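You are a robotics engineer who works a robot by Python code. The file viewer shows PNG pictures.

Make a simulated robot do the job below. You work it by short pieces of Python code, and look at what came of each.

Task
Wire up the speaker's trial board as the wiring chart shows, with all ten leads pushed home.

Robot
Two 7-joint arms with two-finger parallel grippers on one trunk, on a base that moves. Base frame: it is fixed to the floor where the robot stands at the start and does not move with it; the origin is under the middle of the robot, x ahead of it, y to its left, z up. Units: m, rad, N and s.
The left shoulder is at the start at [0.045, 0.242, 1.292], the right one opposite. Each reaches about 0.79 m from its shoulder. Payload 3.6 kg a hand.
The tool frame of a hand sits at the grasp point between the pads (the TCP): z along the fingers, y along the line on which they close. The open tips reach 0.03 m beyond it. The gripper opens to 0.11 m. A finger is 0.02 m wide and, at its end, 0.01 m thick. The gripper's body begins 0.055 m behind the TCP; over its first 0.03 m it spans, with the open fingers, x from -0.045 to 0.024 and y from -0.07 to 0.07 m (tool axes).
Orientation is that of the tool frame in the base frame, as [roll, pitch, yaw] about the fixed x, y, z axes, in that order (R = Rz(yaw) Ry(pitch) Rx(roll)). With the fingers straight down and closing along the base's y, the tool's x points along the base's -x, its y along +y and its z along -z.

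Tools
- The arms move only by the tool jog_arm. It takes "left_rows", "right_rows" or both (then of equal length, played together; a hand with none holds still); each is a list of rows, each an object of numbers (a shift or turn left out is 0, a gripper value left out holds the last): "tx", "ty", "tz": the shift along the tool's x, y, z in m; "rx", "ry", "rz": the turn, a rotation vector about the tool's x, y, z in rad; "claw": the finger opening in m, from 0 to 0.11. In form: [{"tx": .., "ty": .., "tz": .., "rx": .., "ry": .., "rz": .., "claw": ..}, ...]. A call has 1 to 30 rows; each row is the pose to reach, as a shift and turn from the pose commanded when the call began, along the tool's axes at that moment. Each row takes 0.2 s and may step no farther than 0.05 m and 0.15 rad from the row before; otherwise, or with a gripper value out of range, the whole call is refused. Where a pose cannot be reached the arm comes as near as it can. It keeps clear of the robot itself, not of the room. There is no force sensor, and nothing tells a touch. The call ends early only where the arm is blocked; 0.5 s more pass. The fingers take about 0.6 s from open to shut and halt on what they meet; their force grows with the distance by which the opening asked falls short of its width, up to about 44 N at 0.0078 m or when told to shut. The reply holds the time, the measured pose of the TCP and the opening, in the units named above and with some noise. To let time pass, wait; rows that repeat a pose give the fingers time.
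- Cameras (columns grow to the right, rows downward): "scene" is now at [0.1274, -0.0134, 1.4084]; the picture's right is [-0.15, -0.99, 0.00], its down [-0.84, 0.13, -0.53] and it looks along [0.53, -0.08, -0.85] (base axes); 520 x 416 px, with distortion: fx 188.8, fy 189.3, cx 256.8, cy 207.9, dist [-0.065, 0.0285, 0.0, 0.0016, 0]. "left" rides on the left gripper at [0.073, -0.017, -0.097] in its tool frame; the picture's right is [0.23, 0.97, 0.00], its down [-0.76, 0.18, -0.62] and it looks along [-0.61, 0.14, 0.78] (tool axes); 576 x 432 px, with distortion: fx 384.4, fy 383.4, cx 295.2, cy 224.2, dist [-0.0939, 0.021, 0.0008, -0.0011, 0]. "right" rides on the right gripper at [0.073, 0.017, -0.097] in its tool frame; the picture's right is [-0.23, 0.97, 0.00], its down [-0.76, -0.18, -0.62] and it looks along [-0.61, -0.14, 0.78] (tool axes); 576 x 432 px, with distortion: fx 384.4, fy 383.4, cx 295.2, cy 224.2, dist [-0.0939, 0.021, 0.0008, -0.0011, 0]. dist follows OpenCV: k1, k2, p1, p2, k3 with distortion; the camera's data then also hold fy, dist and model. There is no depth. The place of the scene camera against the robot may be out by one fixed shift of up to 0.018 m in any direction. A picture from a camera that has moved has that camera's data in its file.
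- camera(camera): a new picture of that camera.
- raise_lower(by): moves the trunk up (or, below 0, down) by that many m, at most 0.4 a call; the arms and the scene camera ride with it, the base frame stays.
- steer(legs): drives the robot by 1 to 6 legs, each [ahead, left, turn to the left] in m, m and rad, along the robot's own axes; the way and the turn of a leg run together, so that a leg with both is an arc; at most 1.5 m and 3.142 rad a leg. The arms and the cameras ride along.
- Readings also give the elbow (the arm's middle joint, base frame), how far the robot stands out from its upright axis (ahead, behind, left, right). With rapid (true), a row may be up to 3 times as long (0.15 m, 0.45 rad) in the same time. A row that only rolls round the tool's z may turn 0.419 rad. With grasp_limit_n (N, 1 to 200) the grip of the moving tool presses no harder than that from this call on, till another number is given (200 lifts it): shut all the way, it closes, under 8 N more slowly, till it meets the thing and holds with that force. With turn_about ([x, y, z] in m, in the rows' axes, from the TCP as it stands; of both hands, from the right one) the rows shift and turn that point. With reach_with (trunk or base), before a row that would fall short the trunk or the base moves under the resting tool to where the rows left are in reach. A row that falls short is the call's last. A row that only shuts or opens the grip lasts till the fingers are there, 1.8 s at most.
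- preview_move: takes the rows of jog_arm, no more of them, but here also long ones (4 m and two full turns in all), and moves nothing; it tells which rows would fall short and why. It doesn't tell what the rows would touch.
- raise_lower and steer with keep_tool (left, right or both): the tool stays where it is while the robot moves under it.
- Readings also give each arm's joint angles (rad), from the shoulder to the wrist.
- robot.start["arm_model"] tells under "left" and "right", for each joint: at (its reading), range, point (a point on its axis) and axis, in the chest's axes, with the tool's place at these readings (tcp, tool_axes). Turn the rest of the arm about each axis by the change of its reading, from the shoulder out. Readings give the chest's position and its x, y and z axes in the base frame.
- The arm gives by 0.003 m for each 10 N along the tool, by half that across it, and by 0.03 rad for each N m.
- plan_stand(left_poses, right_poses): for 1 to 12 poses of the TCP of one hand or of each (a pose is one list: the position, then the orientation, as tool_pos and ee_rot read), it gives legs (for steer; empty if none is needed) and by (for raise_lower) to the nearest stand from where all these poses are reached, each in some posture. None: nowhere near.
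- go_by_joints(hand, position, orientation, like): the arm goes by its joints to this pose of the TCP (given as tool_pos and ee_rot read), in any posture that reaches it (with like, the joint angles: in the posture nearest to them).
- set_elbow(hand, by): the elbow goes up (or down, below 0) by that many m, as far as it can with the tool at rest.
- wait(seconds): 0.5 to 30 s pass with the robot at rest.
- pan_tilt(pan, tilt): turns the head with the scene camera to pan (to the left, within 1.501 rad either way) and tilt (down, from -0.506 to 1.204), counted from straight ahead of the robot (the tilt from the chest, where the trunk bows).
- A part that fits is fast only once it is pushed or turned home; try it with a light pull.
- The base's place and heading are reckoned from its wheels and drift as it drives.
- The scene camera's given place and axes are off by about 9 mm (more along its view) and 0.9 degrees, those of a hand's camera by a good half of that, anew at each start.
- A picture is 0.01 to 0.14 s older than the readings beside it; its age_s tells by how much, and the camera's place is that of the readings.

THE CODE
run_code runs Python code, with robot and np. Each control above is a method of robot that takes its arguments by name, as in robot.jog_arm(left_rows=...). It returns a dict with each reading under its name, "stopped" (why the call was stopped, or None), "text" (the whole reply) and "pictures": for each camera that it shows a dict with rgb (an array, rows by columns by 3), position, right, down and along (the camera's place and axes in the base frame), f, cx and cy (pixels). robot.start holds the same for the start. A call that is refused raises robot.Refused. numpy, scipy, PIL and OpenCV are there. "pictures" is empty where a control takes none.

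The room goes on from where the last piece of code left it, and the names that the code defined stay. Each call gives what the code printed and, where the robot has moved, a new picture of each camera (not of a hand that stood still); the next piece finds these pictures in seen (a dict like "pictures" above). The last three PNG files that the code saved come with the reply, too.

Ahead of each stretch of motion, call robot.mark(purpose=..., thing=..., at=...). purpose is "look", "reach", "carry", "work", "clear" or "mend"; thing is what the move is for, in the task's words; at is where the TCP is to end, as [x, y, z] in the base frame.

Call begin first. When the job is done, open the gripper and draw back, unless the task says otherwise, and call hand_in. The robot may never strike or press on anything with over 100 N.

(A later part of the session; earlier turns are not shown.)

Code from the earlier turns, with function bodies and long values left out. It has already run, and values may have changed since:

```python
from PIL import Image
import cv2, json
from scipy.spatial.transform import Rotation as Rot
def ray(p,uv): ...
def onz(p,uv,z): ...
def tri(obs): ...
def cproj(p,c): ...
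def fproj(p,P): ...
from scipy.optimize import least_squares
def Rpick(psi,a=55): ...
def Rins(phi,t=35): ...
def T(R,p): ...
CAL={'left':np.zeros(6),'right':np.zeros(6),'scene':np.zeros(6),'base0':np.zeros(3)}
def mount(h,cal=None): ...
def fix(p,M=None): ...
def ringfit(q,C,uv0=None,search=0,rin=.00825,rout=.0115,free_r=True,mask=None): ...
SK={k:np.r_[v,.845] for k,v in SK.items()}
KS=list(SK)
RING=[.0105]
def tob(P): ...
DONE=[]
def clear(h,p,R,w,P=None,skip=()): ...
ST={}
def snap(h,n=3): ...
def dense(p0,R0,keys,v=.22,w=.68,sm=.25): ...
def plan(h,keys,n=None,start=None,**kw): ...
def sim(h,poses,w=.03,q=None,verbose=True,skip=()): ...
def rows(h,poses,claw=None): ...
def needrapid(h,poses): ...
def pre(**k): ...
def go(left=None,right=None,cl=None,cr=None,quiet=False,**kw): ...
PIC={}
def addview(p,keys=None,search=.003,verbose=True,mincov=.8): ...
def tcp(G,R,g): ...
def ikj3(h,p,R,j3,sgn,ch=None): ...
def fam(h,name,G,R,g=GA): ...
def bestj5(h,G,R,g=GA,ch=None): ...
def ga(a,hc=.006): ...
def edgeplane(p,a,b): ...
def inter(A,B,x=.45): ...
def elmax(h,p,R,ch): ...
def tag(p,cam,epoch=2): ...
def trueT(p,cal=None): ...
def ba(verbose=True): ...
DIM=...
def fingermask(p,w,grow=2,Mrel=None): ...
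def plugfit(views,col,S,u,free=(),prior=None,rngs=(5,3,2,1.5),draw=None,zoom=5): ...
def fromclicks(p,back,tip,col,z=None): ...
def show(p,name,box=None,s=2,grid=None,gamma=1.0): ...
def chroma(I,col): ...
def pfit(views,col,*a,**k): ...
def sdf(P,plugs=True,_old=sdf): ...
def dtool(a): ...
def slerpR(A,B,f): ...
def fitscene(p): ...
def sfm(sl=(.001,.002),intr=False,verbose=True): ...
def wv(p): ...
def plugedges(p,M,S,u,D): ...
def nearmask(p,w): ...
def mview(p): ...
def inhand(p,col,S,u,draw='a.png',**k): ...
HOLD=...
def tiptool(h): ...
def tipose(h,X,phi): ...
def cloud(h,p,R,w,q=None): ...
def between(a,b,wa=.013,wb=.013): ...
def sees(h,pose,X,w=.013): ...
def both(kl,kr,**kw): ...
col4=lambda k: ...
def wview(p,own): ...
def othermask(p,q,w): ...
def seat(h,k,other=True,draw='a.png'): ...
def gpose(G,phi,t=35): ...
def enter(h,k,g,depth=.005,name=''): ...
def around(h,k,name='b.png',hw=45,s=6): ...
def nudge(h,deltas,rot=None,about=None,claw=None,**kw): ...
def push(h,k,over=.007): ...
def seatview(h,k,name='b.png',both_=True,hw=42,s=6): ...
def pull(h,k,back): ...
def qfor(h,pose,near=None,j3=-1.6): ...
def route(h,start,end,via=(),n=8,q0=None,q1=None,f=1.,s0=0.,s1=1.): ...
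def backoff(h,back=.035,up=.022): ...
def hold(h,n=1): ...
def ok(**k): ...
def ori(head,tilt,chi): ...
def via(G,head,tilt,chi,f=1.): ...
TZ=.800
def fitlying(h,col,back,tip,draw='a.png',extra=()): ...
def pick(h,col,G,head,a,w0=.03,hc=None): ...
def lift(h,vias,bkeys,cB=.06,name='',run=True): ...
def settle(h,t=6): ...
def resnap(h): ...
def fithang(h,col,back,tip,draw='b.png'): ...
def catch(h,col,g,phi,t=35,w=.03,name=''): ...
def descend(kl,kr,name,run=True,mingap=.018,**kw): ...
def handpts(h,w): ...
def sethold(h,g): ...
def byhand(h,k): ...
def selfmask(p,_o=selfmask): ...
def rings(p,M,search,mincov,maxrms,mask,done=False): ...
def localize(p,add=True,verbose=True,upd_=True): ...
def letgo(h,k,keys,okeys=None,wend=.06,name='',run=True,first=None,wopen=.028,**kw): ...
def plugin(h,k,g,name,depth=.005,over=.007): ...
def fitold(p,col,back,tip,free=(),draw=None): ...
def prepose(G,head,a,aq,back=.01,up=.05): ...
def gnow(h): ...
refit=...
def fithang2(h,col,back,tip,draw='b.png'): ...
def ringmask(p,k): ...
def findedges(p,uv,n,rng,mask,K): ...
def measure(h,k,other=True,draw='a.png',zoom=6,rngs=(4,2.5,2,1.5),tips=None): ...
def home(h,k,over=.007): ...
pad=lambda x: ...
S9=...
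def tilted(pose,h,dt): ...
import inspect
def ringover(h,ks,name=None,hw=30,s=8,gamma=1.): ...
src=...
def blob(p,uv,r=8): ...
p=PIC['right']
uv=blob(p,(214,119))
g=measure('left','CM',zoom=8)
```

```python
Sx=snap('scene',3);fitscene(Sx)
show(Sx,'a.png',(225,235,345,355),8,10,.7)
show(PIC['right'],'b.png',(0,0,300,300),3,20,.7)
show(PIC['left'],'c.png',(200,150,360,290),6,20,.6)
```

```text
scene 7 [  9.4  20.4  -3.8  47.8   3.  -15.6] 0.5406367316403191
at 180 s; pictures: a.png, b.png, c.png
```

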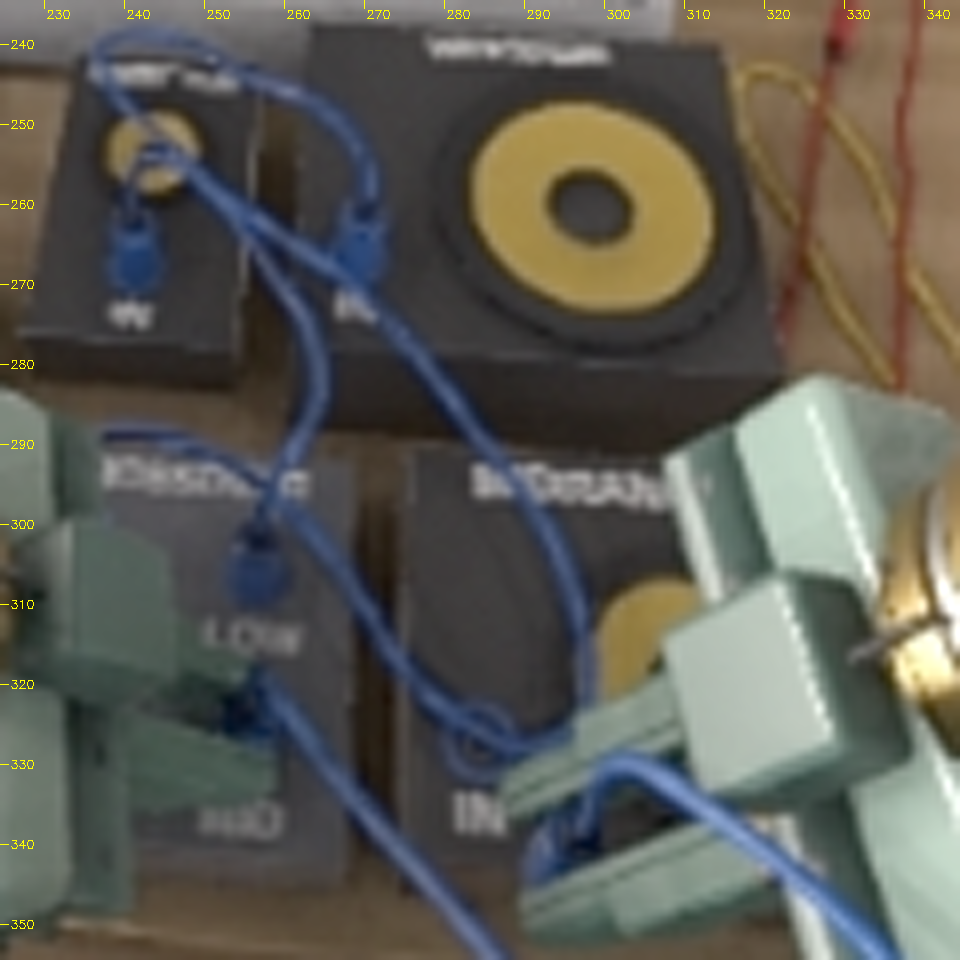

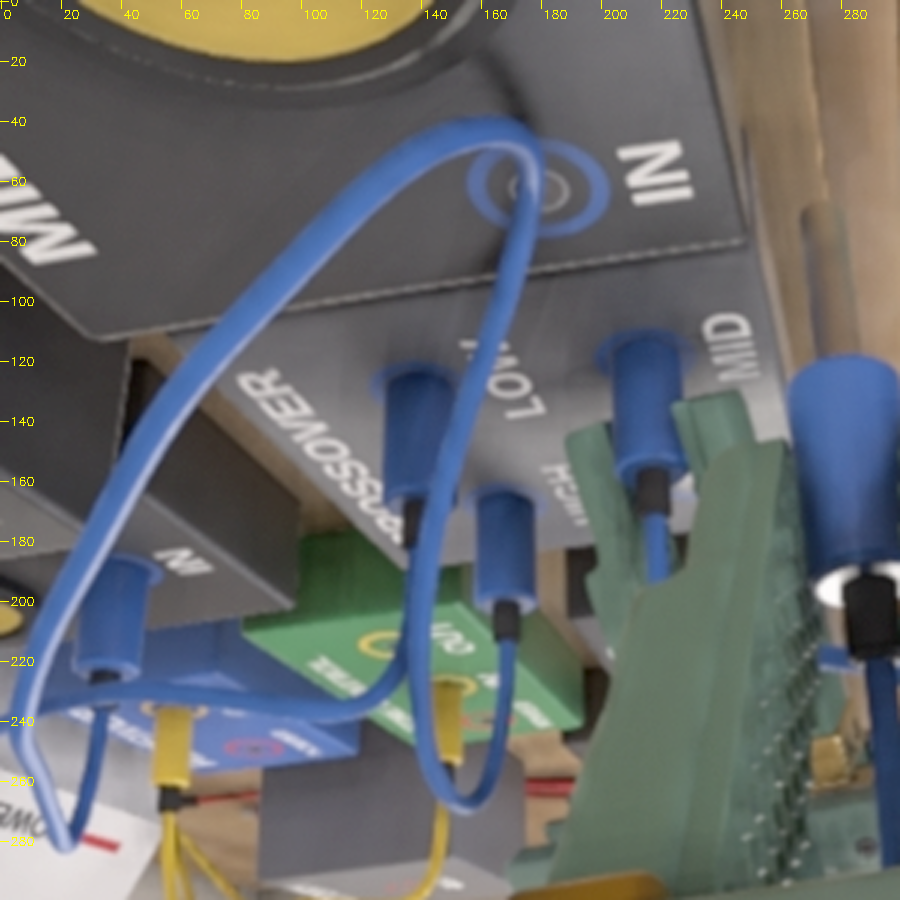

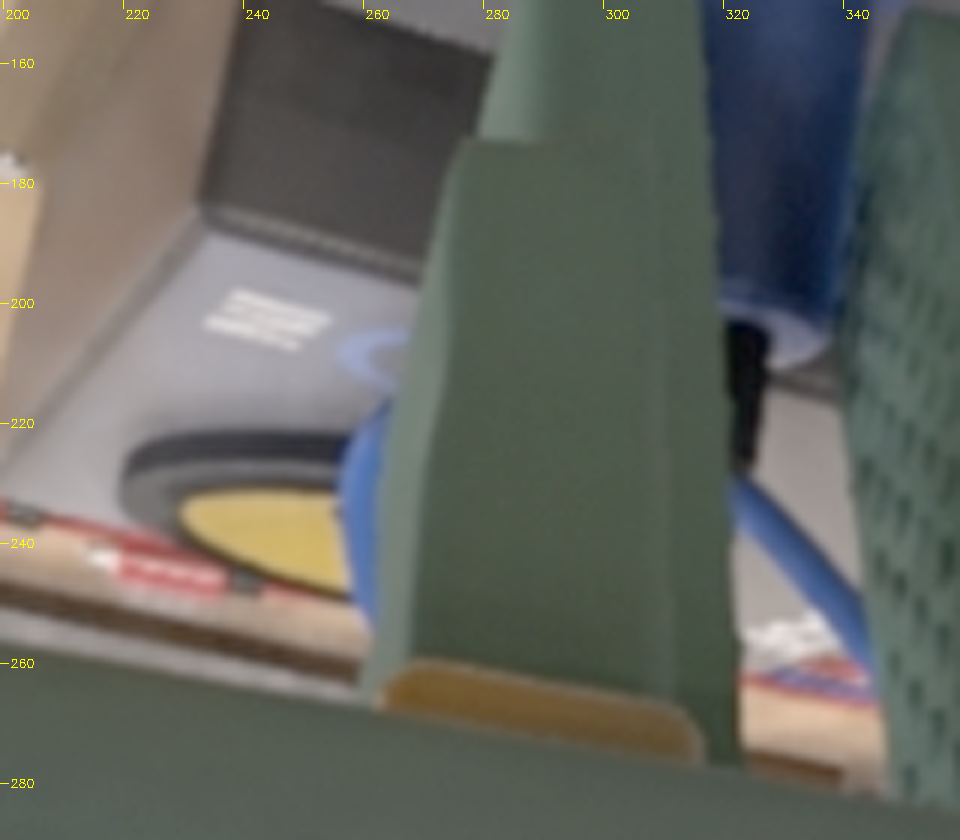

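```python
def resamp(P,n=300):
    P=np.array(P,float);L=np.r_[0,np.cumsum(np.linalg.norm(np.diff(P,axis=0),axis=1))];s=np.linspace(0,L[-1],n);return np.c_[np.interp(s,L,P[:,0]),np.interp(s,L,P[:,1])]
def curve(p,A,q,B,ref=None,zr=(.8,1.1)):
    "3D points of a lead from its course in two corrected pictures (ordered alike)"
    B=resamp(B,400);out=[]
    for a in A:
        r=ray(p,a);o,d=(r if isinstance(r,tuple) else (p['position'],r));ds=np.arange(.05,.7,.0005);X=o+ds[:,None]*d/np.linalg.norm(d);X=X[(X[:,2]>zr[0])&(X[:,2]<zr[1])]
        uv=fproj(q,X);D=np.linalg.norm(uv[:,None]-B[None],axis=2);m=D.min(1);c=[i for i in range(1,len(m)-1) if m[i]<=m[i-1] and m[i]<m[i+1] and m[i]<1.]
        c=[i for j,i in enumerate(c) if j==0 or i-c[j-1]>8]
        print(a,[(((X[i]-(0 if ref is None else ref))*1e3).round(0).astype(int).tolist(),int(D[i].argmin())) for i in c])
pr_=fix(PIC['right'],PIC['right']['M']);qs=fix(Sx)
print(fproj(qs,SK['MI']),fproj(qs,SK['CM']))
curve(pr_,[(148,255),(139,215),(147,170),(160,130),(172,90),(176,65),(173,49),(160,43),(140,49),(110,75),(80,108),(50,148),(25,190),(8,228)],qs,[(238,289),(248,290),(258,296),(265,304),(271,313),(277,321),(284,326),(290,328),(296,326),(298,319),(296,309),(291,298),(283,287),(275,277),(266,268),(256,263),(246,254)],ref=SK['MI'])
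```

```text
[284.6919 327.0243] [254.9992 327.7058]
(148, 255) [([11, -7, 92], 232), ([44, 88, 63], 24)]
(139, 215) [([13, -11, 78], 226), ([42, 67, 45], 50), ([61, 117, 24], 0)]
(147, 170) [([8, -17, 64], 211), ([30, 47, 28], 80)]
(160, 130) [([2, -22, 51], 196), ([19, 31, 14], 105)]
(172, 90) [([-2, -21, 34], 183), ([7, 14, 4], 131)]
(176, 65) [([-3, -20, 21], 175), ([2, 0, 2], 149)]
(173, 49) [([-1, -17, 9], 169), ([1, -8, -1], 157)]
(160, 43) [([2, -24, 12], 178), ([10, 4, -17], 142)]
(140, 49) [([9, -26, 16], 188), ([26, 19, -30], 121)]
(110, 75) [([21, -24, 25], 206), ([51, 40, -35], 89)]
(80, 108) [([35, -17, 34], 227), ([88, 76, -43], 45)]
(50, 148) [([53, -5, 42], 254)]
(25, 190) [([77, 18, 47], 291)]
(8, 228) [([105, 46, 53], 331), ([112, 56, 48], 341)]
at 180 s; pictures: none, as the robot has not moved
```

```python
def tipkey(X,phi,t=35,f=1.): R=Rins(phi,t);return (np.array(X,float)-R@[0,0,.03],R,f)
print(ST['left']['p']+ST['left']['R']@[0,0,.03])
if 'CM' not in DONE: DONE.append('CM')
keys=[tipkey((.419,-.236,.878),-75),tipkey((.445,-.244,.893),-77),tipkey((.446,-.279,.888),-80),tipkey((.442,-.291,.869),-80,f=.7),tipkey((.470,-.303,.869),-74,f=.7)]
a=hold('left',2)+plan('left',keys,v=.075,sm=.1);n=len(a)
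cw=[.026]*5+[.012,.002]+[.002]*(n-7)
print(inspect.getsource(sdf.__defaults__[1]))
for i,(p,R) in enumerate(a): print(i,(p+R@[0,0,.03]).round(3),cw[i],clear('left',p,R,cw[i]))
eB=tipose('right',SK['MI']+[0,0,.009],100)
b=plan('right',[tipose('right',SK['MI']+[-.015,-.002,.012],100),eB+(.6,)],v=.07,sm=.15);b=hold('right',n-2)+b
print(len(a),len(b));sim('left',a,w=cw);sim('right',b,w=.013);between(a,b,.002,.013);print(ok(left=a+[a[-1]]*(len(b)-n),right=b))
print(sees('left',a[-1],col4('MI'),.002),sees('right',eB,col4('MI')))
```

```text
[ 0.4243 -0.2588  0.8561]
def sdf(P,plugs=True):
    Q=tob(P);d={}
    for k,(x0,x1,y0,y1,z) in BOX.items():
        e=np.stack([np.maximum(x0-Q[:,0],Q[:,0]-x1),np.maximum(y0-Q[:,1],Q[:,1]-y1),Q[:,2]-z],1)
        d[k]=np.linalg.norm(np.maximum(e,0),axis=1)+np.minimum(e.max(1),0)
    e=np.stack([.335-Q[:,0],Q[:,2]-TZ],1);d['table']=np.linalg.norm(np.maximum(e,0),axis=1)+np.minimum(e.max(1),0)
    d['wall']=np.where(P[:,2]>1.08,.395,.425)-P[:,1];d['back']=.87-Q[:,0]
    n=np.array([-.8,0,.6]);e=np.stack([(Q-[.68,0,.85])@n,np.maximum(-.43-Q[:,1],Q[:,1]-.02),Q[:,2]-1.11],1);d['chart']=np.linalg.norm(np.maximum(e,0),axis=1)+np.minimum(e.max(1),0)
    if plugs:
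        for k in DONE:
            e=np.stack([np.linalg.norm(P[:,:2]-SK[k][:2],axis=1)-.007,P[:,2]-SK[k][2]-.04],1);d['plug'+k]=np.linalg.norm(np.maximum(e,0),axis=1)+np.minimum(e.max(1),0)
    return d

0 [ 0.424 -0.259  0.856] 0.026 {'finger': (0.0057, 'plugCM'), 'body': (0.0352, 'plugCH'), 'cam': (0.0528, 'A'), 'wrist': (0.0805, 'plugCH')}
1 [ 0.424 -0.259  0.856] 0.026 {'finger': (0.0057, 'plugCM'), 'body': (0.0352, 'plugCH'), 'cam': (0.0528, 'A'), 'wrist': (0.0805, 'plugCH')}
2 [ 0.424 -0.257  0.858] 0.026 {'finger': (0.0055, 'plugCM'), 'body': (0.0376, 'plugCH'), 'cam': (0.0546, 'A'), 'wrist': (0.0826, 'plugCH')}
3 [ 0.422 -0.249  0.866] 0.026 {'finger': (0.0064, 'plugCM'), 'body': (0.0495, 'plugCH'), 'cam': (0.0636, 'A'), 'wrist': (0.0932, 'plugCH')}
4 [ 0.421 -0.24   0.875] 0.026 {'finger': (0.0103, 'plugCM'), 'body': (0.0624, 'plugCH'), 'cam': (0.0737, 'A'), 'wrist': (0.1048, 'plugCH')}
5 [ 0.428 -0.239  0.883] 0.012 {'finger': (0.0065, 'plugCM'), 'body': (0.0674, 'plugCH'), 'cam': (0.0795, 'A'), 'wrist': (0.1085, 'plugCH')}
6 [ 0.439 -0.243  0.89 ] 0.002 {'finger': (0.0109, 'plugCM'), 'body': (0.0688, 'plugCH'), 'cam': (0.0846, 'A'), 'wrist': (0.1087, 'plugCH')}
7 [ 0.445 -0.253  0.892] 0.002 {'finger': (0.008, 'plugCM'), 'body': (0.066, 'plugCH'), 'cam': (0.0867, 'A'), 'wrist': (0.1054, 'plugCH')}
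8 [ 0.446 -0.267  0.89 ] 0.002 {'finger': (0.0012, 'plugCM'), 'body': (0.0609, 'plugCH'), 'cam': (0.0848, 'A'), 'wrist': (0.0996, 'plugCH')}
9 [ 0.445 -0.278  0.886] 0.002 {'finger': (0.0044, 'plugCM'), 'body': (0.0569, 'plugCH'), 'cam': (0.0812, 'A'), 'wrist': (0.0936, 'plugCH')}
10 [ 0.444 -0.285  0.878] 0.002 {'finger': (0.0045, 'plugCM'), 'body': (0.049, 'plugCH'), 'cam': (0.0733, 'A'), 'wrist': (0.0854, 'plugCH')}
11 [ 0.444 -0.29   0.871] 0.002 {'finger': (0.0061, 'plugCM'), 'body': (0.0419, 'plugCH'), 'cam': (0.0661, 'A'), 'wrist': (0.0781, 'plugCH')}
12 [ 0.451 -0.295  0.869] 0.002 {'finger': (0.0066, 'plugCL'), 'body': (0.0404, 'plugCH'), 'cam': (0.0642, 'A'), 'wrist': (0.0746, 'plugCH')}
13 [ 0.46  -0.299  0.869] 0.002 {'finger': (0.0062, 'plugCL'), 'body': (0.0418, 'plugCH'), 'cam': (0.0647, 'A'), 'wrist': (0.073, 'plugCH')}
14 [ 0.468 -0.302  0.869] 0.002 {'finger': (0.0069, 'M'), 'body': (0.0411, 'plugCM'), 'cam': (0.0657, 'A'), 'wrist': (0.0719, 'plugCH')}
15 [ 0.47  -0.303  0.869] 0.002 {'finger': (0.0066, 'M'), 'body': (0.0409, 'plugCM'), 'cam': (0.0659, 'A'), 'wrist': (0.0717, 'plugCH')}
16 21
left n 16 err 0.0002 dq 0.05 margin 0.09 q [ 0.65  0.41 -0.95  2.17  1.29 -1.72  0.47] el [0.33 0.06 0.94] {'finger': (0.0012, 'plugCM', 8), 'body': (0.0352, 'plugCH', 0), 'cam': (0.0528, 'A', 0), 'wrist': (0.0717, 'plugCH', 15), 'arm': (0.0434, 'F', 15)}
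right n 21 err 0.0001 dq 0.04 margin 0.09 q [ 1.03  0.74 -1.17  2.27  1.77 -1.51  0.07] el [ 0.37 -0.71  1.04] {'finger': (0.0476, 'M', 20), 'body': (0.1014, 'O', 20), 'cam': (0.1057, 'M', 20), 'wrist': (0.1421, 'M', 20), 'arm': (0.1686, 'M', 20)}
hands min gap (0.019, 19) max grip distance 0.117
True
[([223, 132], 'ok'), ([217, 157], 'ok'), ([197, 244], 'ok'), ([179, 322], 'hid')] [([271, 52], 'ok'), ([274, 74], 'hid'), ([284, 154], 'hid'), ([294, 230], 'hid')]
at 180 s; pictures: scene
```

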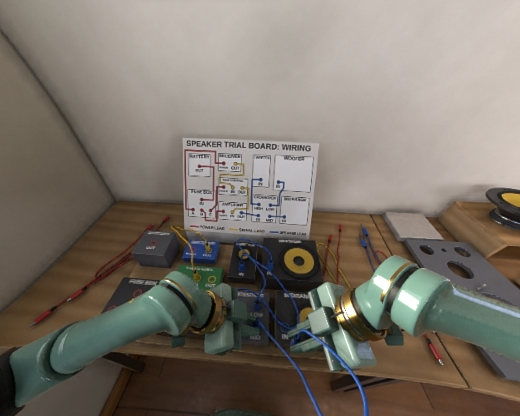

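```python
keys=[tipkey((.419,-.236,.878),-75),tipkey((.448,-.243,.894),-77),tipkey((.448,-.280,.890),-80),tipkey((.442,-.291,.869),-80,f=.7),tipkey((.470,-.303,.869),-74,f=.7)]
a=hold('left',2)+plan('left',keys,v=.075,sm=.1);n=len(a)
cw=[.026]*5+[.012,.002]+[.002]*(n-7)
b=plan('right',[tipose('right',SK['MI']+[-.015,-.002,.012],100),eB+(.6,)],v=.07,sm=.15);b=hold('right',n-3)+b
HOLD['left']=None
robot.mark(purpose='work',thing='hold the tweeter lead aside from the midrange socket',at=a[-1][0].tolist())
go(left=a,right=b,cl=cw)
for h in('left','right'): localize(PIC[h])
Image.fromarray(np.hstack([ringover('right',['MI'],hw=60,s=4,gamma=.7),ringover('left',['MI'],hw=60,s=4,gamma=.7)])).save('b.png')
```

```text
left t 184.1 p [ 0.4633 -0.2868  0.895 ] err mm [-2.  -0.4  1.5] rot mrad [1.4 2.9 0.4] w 0.0001 q [ 0.65  0.4  -0.95  2.17  1.3  -1.73  0.48] el [0.33 0.06 0.94] rd [-0.5  0.4 -0.2]
right t 184.1 p [ 0.4332 -0.3366  0.9359] err mm [0.4 1.3 0.7] rot mrad [-1.6 -4.5 -0.3] w 0.013 q [ 1.02  0.73 -1.16  2.27  1.76 -1.52  0.07] el [ 0.37 -0.71  1.04] rd [-1.9  0.8 -1. ]
["left joints allow a turn about the tool's z of: [3.665, -2.618]", "right joints allow a turn about the tool's z of: [2.967, -3.142]"]
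left loc [] [0. 0. 0. 0. 0. 0.] px []
right loc ['TO', 'RO', 'MI'] [-0.4  0.5 -1.1 -0.5  0.3  0.5] px [0.13 0.13 0.03]
at 184 s; pictures: scene, right, left, b.png
```

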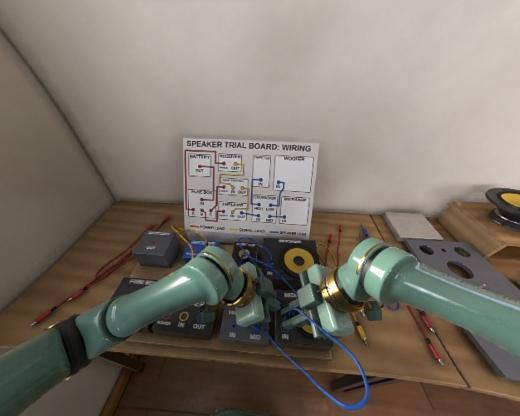

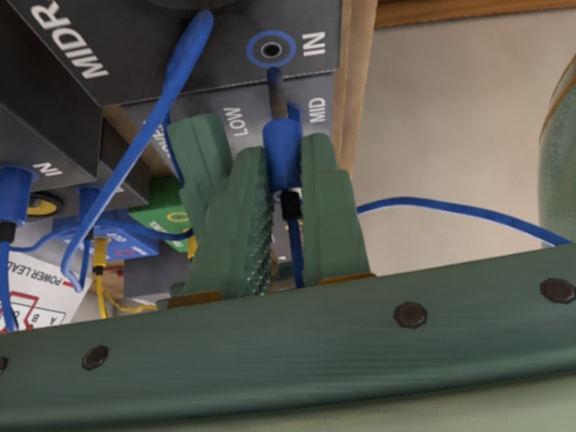

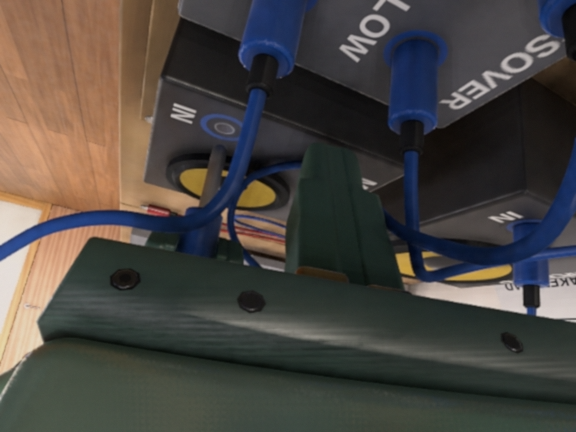

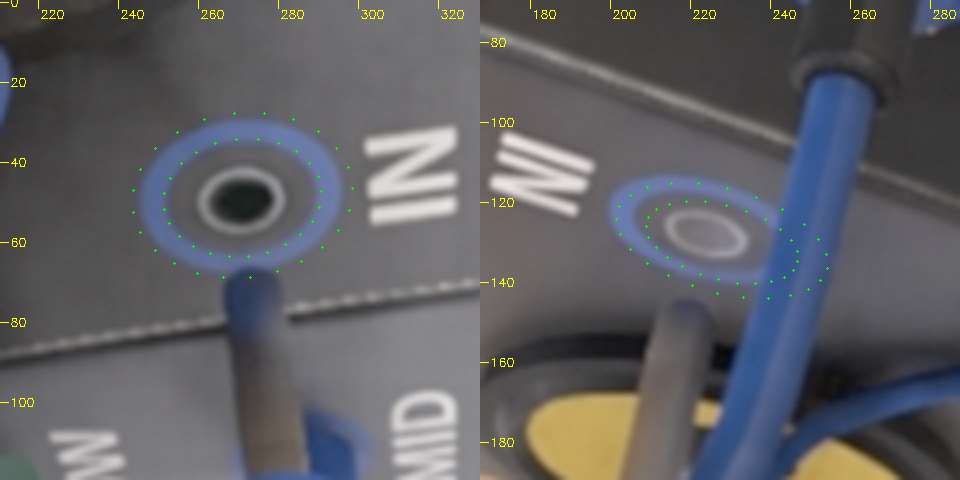

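```python
p=PIC['left'];f=ringfit(fix(p,p['M']),SK['MI'],uv0=(224,127.8),rin=RING[0]*.717,rout=RING[0],mask=np.arange(576)[None,:]+0*np.arange(432)[:,None]<236,free_r=False);print(f['uv'],f['rms'],f['cov'])
localize(p,add=False,extra={'MI':(224,127.8)})
g=measure('right','MI',zoom=8)
print(tri([(fix(p,p['M']),(232,212)),(fix(PIC['right'],PIC['right']['M']),(204,16))]))
```

```text
[224.1705 127.7006] 0.15537785679552868 0.75
left loc ['MI'] [ 2.  -0.   0.6 -0.  -0.1  0.1] px [0.01]
right MI tip off mm [0.03 1.89 9.26] tilt deg [-0.1  1.6] in hand [10.4  0.2 37.4] 31.2 0.0 res [(37, 0.47), (39, 0.3)] sd [0.03 0.1  0.06]
(array([ 0.4512, -0.3652,  0.8812]), [np.float64(0.0009469696894507252), np.float64(0.0009469696894505293)])
at 184 s; pictures: a.png
```

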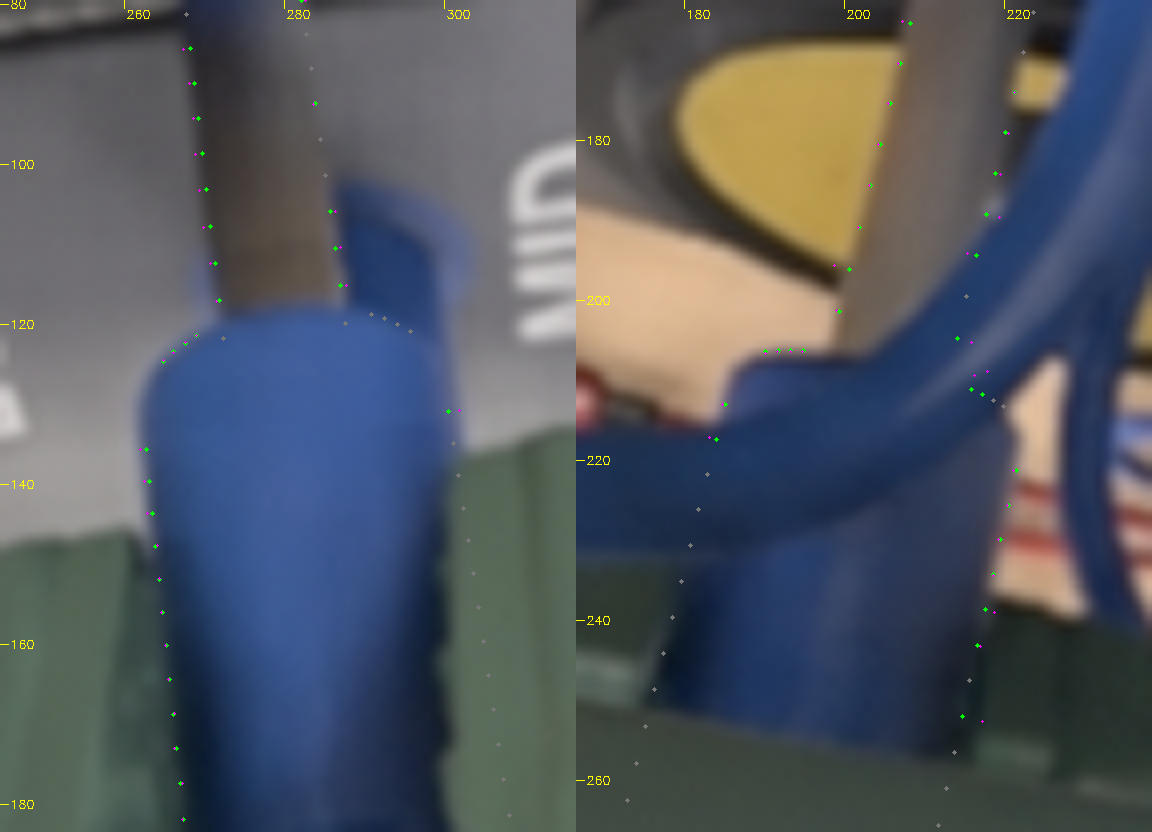

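```python
plugin('right','MI',g,'blue plug into midrange IN',depth=.005)
```

```text
["right joints allow a turn about the tool's z of: [2.967, -3.142]"]
right t 185.5 moved [ -0.11  -0.45 -13.72] asked [ -0.14  -0.01 -13.94] rot [-21.6  -4.   -0.5] w 0.013 rings 2
tip by hand [ 0.2  -0.   -4.71]
depth -4.9 slip -0.1
["right joints allow a turn about the tool's z of: [2.967, -2.967]"]
right loc ['TO'] [-0.2  0.1  0.1  0.  -0.   0.1] px [0.04]
right t 186.9 moved [ -0.17  -0.25 -25.12] asked [  0.     0.   -32.11] rot [ 6.1 -1.9 -0.3] w 0.013 rings 1
shoulder by hand [0.03 0.   0.08]
["right joints allow a turn about the tool's z of: [2.967, -2.967]"]
right loc [] [0. 0. 0. 0. 0. 0.] px []
right t 187.7 moved [0.94 0.37 0.04] asked [0.   0.   8.38] rot [-7.6  2.1 -1.2] w 0.013 rings 0
shoulder by hand [0.91 0.02 0.09]
left loc [] [0. 0. 0. 0. 0. 0.] px []
at 188 s; pictures: scene, right, b.png
```

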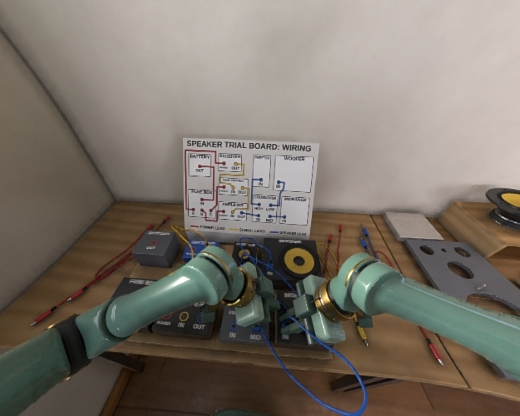

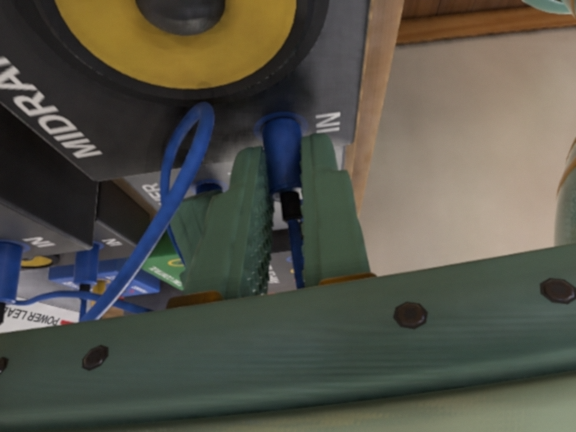

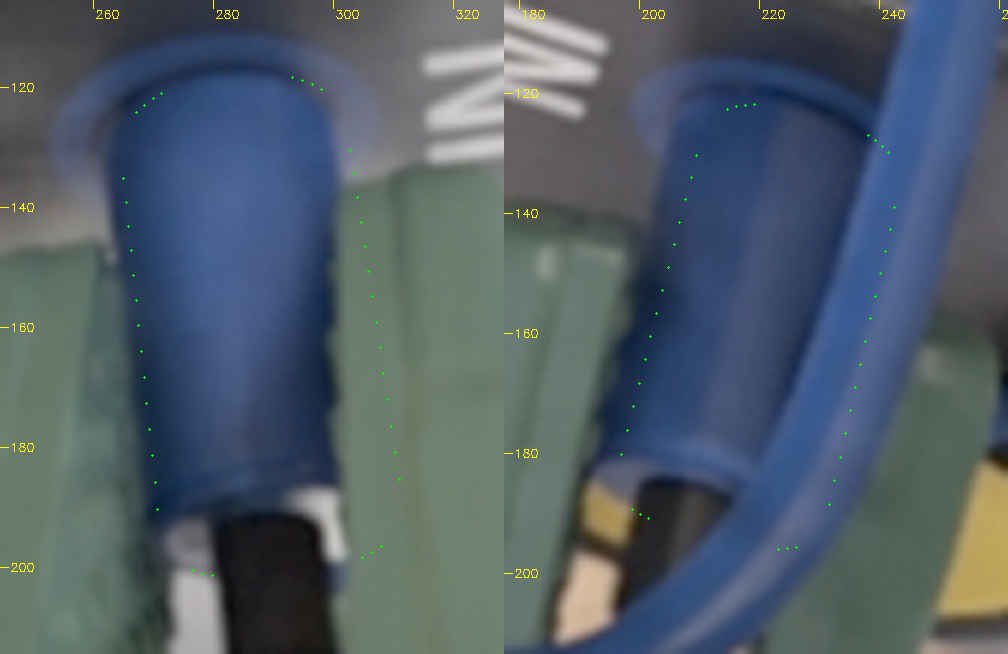

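```python
Sx=snap('scene',4)
# the scene camera's correction from the last well-seen picture
show(Sx,'a.png',(10,195,190,345),6,10,.75)
```

```text
at 188 s; pictures: a.png
```

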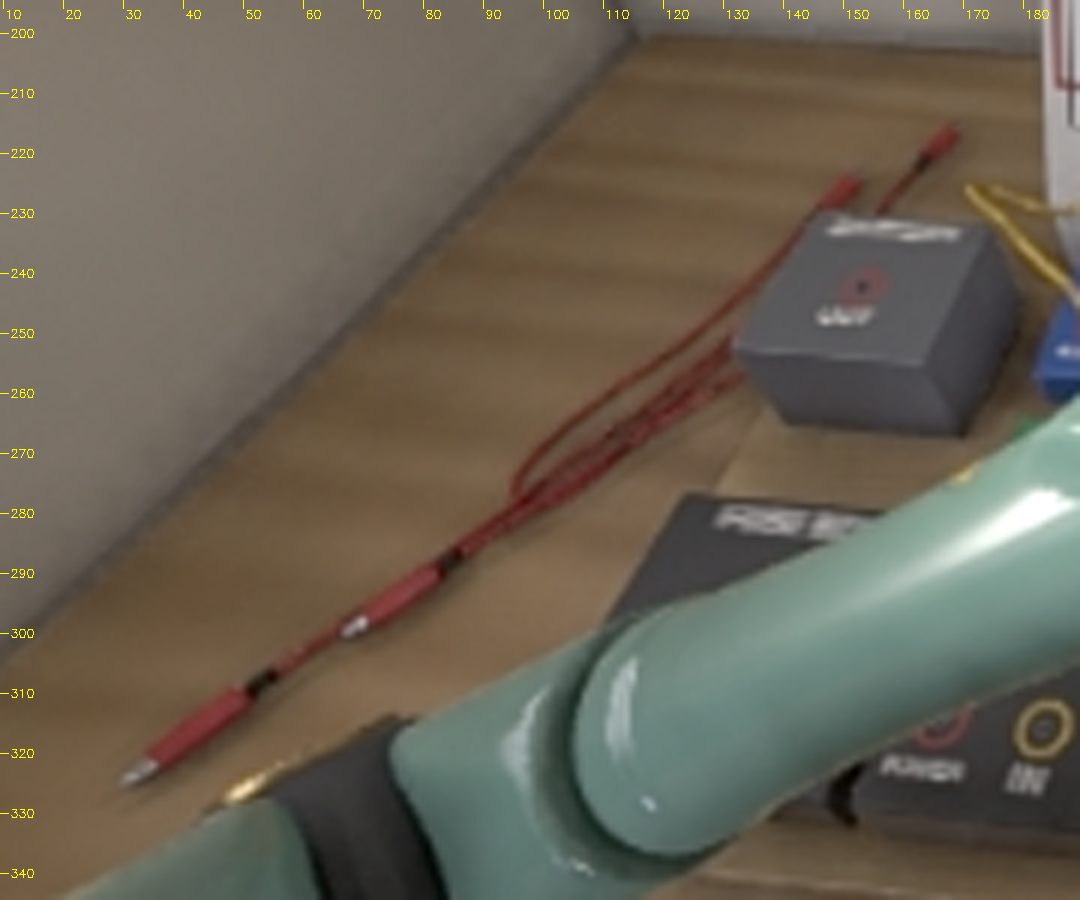

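```python
print(CAL['scene2'])
keep=CAL['scene2'].copy()
for nm in ['S6','S7','S8','S9']:
    p=globals()[nm]
    if isinstance(p,dict):
        print(nm,p['position'],p.get('t'))
print(Sx['position'])
D0=list(DONE)
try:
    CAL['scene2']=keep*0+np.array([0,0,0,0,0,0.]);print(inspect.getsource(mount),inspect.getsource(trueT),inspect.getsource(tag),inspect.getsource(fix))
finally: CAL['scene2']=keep
q=fix(Sx)
im=show(Sx,None,(110,225,330,350),5,None,.75)
for k in KS:
    uv=fproj(q,SK[k]);cv2.circle(im,tuple(((uv-[110,225]+.5)*5).astype(int).tolist()),2,(0,255,0),-1)
Image.fromarray(im).save('a.png')
```

```text
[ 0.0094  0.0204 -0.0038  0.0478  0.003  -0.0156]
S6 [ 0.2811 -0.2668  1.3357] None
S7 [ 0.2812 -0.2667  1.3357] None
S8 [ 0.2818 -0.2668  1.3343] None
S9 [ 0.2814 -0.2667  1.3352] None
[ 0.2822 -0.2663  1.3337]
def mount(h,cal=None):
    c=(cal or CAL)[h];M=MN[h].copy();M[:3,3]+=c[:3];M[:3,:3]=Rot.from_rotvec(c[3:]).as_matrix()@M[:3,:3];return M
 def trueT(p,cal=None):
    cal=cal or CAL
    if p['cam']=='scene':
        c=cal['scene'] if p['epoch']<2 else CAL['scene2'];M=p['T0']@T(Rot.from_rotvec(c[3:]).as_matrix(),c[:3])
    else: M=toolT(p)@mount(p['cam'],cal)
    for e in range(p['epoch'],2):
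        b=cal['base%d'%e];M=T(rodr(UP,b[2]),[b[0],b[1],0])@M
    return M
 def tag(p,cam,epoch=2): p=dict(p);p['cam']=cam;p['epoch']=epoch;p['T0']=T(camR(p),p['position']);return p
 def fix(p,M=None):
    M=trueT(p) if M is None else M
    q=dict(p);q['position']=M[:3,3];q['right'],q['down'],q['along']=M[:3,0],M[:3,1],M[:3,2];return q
at 188 s; pictures: a.png
```

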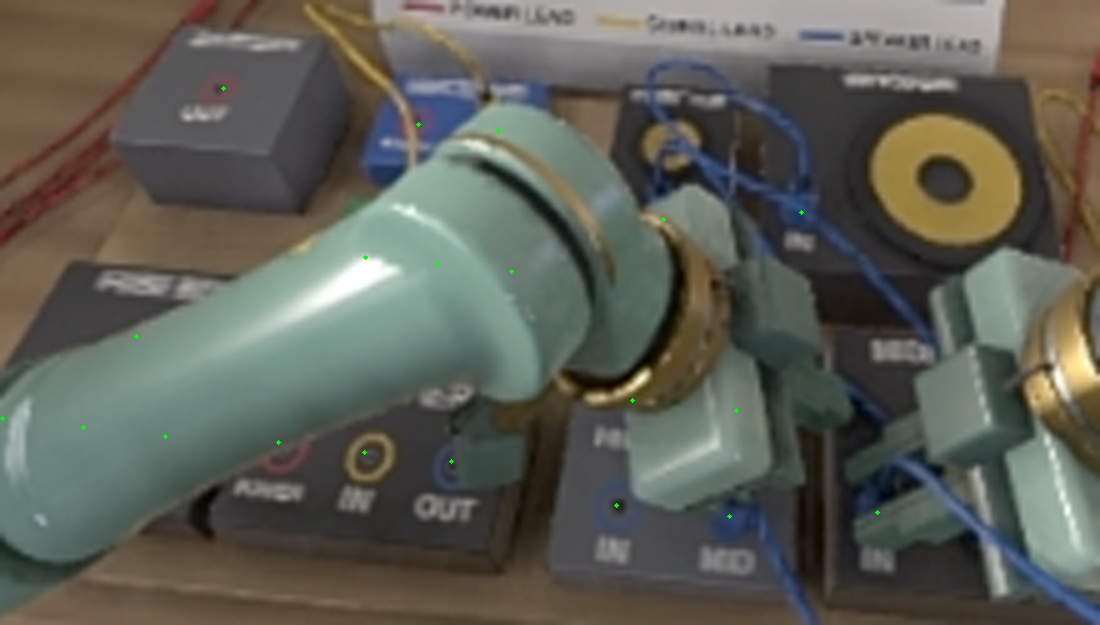

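```python
CAL['scene2']=keep*.5
for it in range(2): fitscene(S9)
show(S9,'b.png',None,1.5)
q=fix(Sx);z=TZ+.0058
def lie(q,back,tip,col='r'):
    z=TZ+DIM[col]['rb'];a=onz(q,back,z);b=onz(q,tip,z);u=(b-a)/np.linalg.norm(b-a);S=b-u*DIM[col]['Lp'];print('len %.3f'%np.linalg.norm(b-a),'S',S,'head %.1f'%(np.degrees(np.arctan2(u[1],u[0]))%360));return dict(S=S,u=u,G=S-.0195*u)
g1=lie(q,(50,310.5),(30,325));g2=lie(q,(82,289.5),(66.5,300))
for uv in [(60,304),(70,297),(90,284),(96,278),(95,274),(100,267),(120,253),(140,236),(110,270),(125,257),(130,258)]: print(uv,onz(q,uv,TZ+.002))
lie(q,(147,229),(154,222));lie(q,(164,220),(171,213))
im=show(Sx,None,(110,225,330,350),5,None,.75)
for k in KS:
    uv=fproj(q,SK[k]);cv2.circle(im,tuple(((uv-[110,225]+.5)*5).astype(int).tolist()),2,(0,255,0),-1)
Image.fromarray(im).save('a.png')
```

```text
scene 12 [ 8.7 -4.7  0.9  0.5  8.4 -7.7] 0.03492986456618041
scene 12 [ 8.7 -4.6  0.8  0.7  8.4 -7.7] 0.03960724833306983
len 0.036 S [0.3798 0.2993 0.8058] head 156.8
len 0.036 S [0.4402 0.2664 0.8058] head 150.5
(60, 304) [0.4217 0.2827 0.802 ]
(70, 297) [0.4414 0.2726 0.802 ]
(90, 284) [0.4827 0.247  0.802 ]
(96, 278) [0.5023 0.2436 0.802 ]
(95, 274) [0.5139 0.2568 0.802 ]
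(100, 267) [0.5381 0.2593 0.802 ]
(120, 253) [0.5966 0.2299 0.802 ]
(140, 236) [0.6765 0.2042 0.802 ]
(110, 270) [0.533  0.2195 0.802 ]
(125, 257) [0.5844 0.2023 0.802 ]
(130, 258) [0.5832 0.1829 0.802 ]
len 0.039 S [0.7391 0.1881 0.8058] head 349.1
len 0.044 S [0.798  0.1444 0.8058] head 347.6
at 188 s; pictures: b.png, a.png
```

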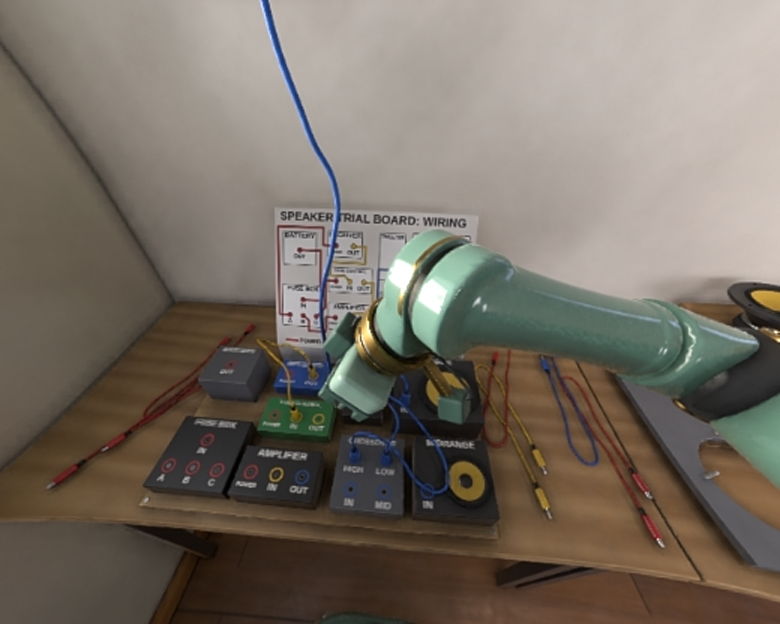

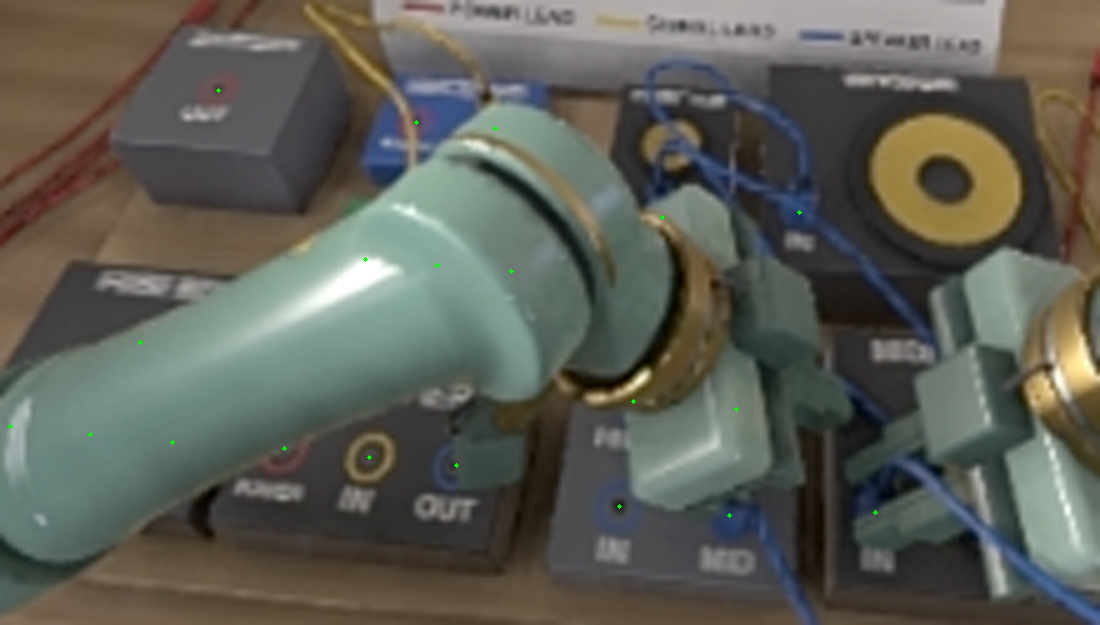

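```python
SC0=CAL['scene2'].copy()
def fitscene(p):
    CAL['scene2']=SC0.copy();q=fix(p);ob=[]
    for k in KS:
        if k in DONE: continue
        try:
            with np.errstate(all='ignore'): f=ringfit(q,SK[k],search=.003,rin=RING[0]*.717,rout=RING[0],free_r=False)
        except Exception: continue
        if f and f['amp']>35 and f['cov']>.7 and np.linalg.norm(f['uv']-fproj(q,SK[k]))<1.5: ob.append((k,f['uv']))
    if not ob: return
    def F(c):
        M=p['T0']@T(Rot.from_rotvec(c[3:]).as_matrix(),c[:3])
        return np.r_[(cproj(p,(np.array([SK[k] for k,_ in ob])-M[:3,3])@M[:3,:3])-np.array([u for _,u in ob])).ravel()/.2,(c-SC0)/.002]
    o=least_squares(F,SC0,loss='soft_l1',x_scale=1e-3);CAL['scene2']=o.x;print('scene',len(ob),((o.x-SC0)*1e3).round(1))
G=g1['G'];hd=160
kl=[tipkey((.458,-.290,.885),-74,f=.5),tipkey((.452,-.268,.925),-74,f=.7),via((.48,-.20,.99),-74,25,110),via((.50,.03,1.01),150,0,132),via((.44,.24,.94),160,27,156),prepose(G,hd,50,38)+(.6,)]
a=plan('left',kl,v=.2,sm=.2)
kr=[backoff('right',.04,.022),gpose((.44,-.39,.96),92,33)+(.7,),gpose((.47,-.33,1.03),75)+(.5,)]
b=hold('right',1)+plan('right',kr,v=.16,sm=.18)
print(len(a),len(b))
if 'MI' not in DONE: DONE.append('MI')
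a=hold('left',1)+a
sim('left',a,w=.01);sim('right',b,w=.028,skip=('plugMI',));between(a,b,.01,.03);print(ok(left=a,right=b+[b[-1]]*(len(a)-len(b))))
print(sees('left',a[-1],[g1['S'],G],.03))
```

```text
25 16
left n 26 err 0.0001 dq 0.18 margin 0.16 q [ 1.    1.31 -1.19  1.48  2.22 -2.42  0.73] el [0.26 0.26 1.13] {'finger': (0.0077, 'M', 0), 'body': (0.0423, 'plugCM', 0), 'cam': (0.0674, 'A', 0), 'wrist': (0.0733, 'plugCH', 0), 'arm': (0.0406, 'sill', 18)}
right n 16 err 0.0001 dq 0.10 margin 0.12 q [ 1.33  0.77 -1.1   2.38  1.84 -1.56  0.68] el [ 0.4  -0.72  1.11] {'finger': (0.0081, 'M', 0), 'body': (0.0667, 'O', 0), 'cam': (0.071, 'M', 0), 'wrist': (0.1049, 'M', 0), 'arm': (0.1332, 'M', 0)}
hands min gap (0.002, 0) max grip distance 0.645
True
[([315, 138], 'ok'), ([306, 173], 'ok')]
at 188 s; pictures: scene
```

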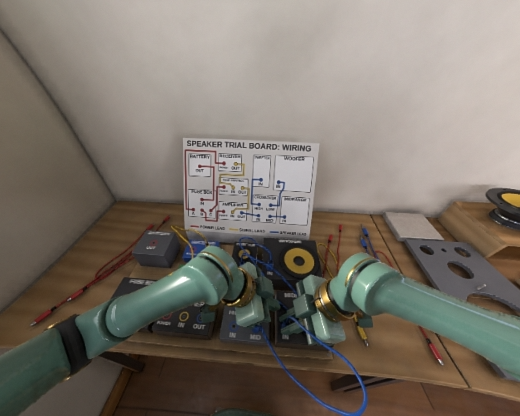

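```python
a=plan('left',kl,v=.2,sm=.2);n=len(a)
b=hold('right',4)+plan('right',kr,v=.16,sm=.18)
cl=[.002]*5+list(np.linspace(.002,.03,n-5));cr=[0,0]+[.026]*5+list(np.linspace(.026,.06,len(b)-7))
between(a,b,.002,.026);HOLD['right']=None
robot.mark(purpose='reach',thing='red lead (battery to fuse box)',at=a[-1][0].tolist())
go(left=a,right=b,cl=cl,cr=cr)
for h in('left','right'): localize(PIC[h])
g=refit('left','r',g1)
```

```text
hands min gap (0.005, 1) max grip distance 0.645
left t 192.9 p [0.4203 0.285  0.8786] err mm [ 3.1  0.5 -0.9] rot mrad [-1.7 -0.3  0.6] w 0.03 q [ 1.04  1.31 -1.25  1.46  2.21 -2.4   0.71] el [0.26 0.25 1.13] rd [-0.7  0.9  0.7]
right t 192.9 p [ 0.4646 -0.3435  1.0504] err mm [-2.1 -1.3  2.4] rot mrad [-4.5 -1.9  3.1] w 0.06 q [ 1.33  0.77 -1.09  2.39  1.85 -1.57  0.69] el [ 0.4  -0.72  1.11] rd [-0.7 -0.1 -0.3]
["left joints allow a turn about the tool's z of: [4.014, -2.269]", "right joints allow a turn about the tool's z of: [2.269, -3.84]"]
left loc [] [0. 0. 0. 0. 0. 0.] px []
right loc ['FC', 'AP', 'AI', 'AO', 'TP', 'TI', 'TO', 'RO', 'WO'] [ 0.1  0.1 -0.4 -0.6 -0.6  0.5] px [0.05 0.08 0.06 0.08 0.47 0.51 0.01 0.02 0.21]
S [0.3788 0.2971 0.8044] G [0.3968 0.2896 0.8044] head 157.6 [(35, 0.14)]
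at 193 s; pictures: scene, right, left, a.png
```

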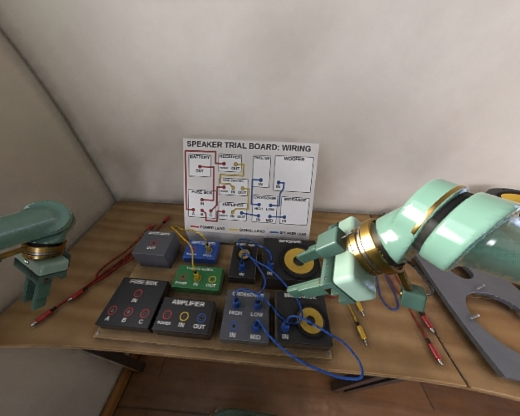

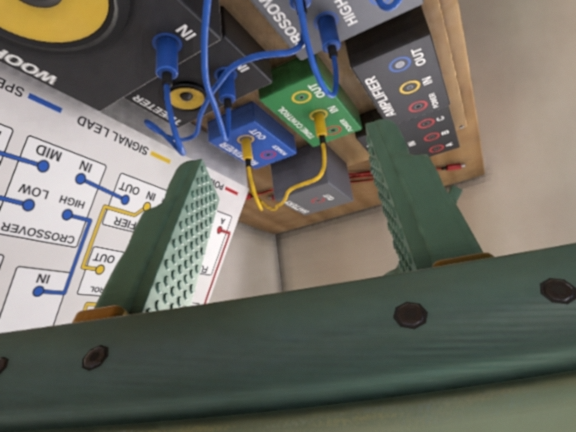

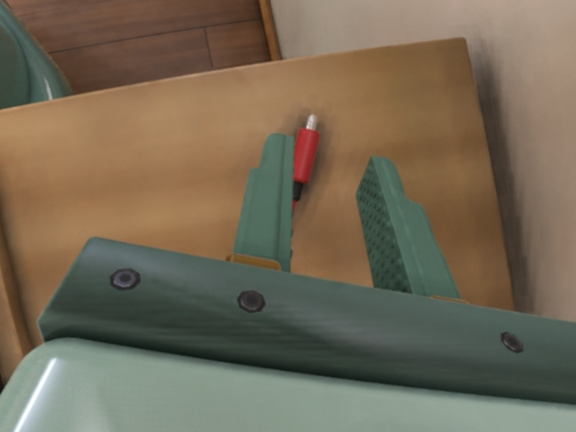

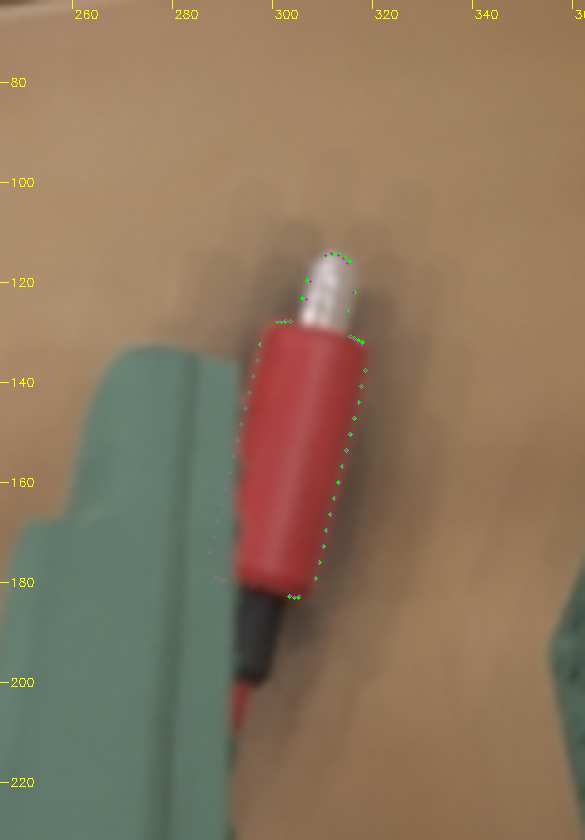

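```python
G=g['G'].copy();G[2]=.8052
robot.mark(purpose='reach',thing='red lead (battery to fuse box)',at=tcp(G,Rpick(157.6,50),ga(50,.005)).tolist())
gi=pick('left','r',G,157.6,50,.03)
```

```text
left n 6 err 0.0001 dq 0.08 margin 0.36 q [ 0.99  1.13 -1.33  1.25  2.17 -2.49  0.73] el [0.29 0.23 1.09] {'finger': (0.095, 'wall', 0), 'body': (0.0657, 'F', 5), 'cam': (0.1345, 'F', 5), 'wrist': (0.0616, 'B', 5), 'arm': (0.051, 'sill', 0)}
left t 194.8 p [0.4097 0.2854 0.8268] err mm [-1.6  1.7 -0.3] rot mrad [-2.  -1.6  2.5] w 0.0103 q [ 0.96  1.14 -1.29  1.27  2.18 -2.52  0.75] el [0.29 0.23 1.09] rd [ 0.1 -1.6  1.4]
["left joints allow a turn about the tool's z of: [3.84, -2.443]"]
{'S': array([0.0043, 0.0001, 0.0404]), 'u': array([0.6823, 0.0004, 0.7311]), 'D': {}, 'sd': array([0.49, 0.26, 1.14]), 'res': [(27, 0.26)], 'tip': array([0.0107, 0.0001, 0.0473]), 'ang': 43.0}
planned [0.0058 0.     0.041 ]
at 195 s; pictures: scene, left, a.png
```

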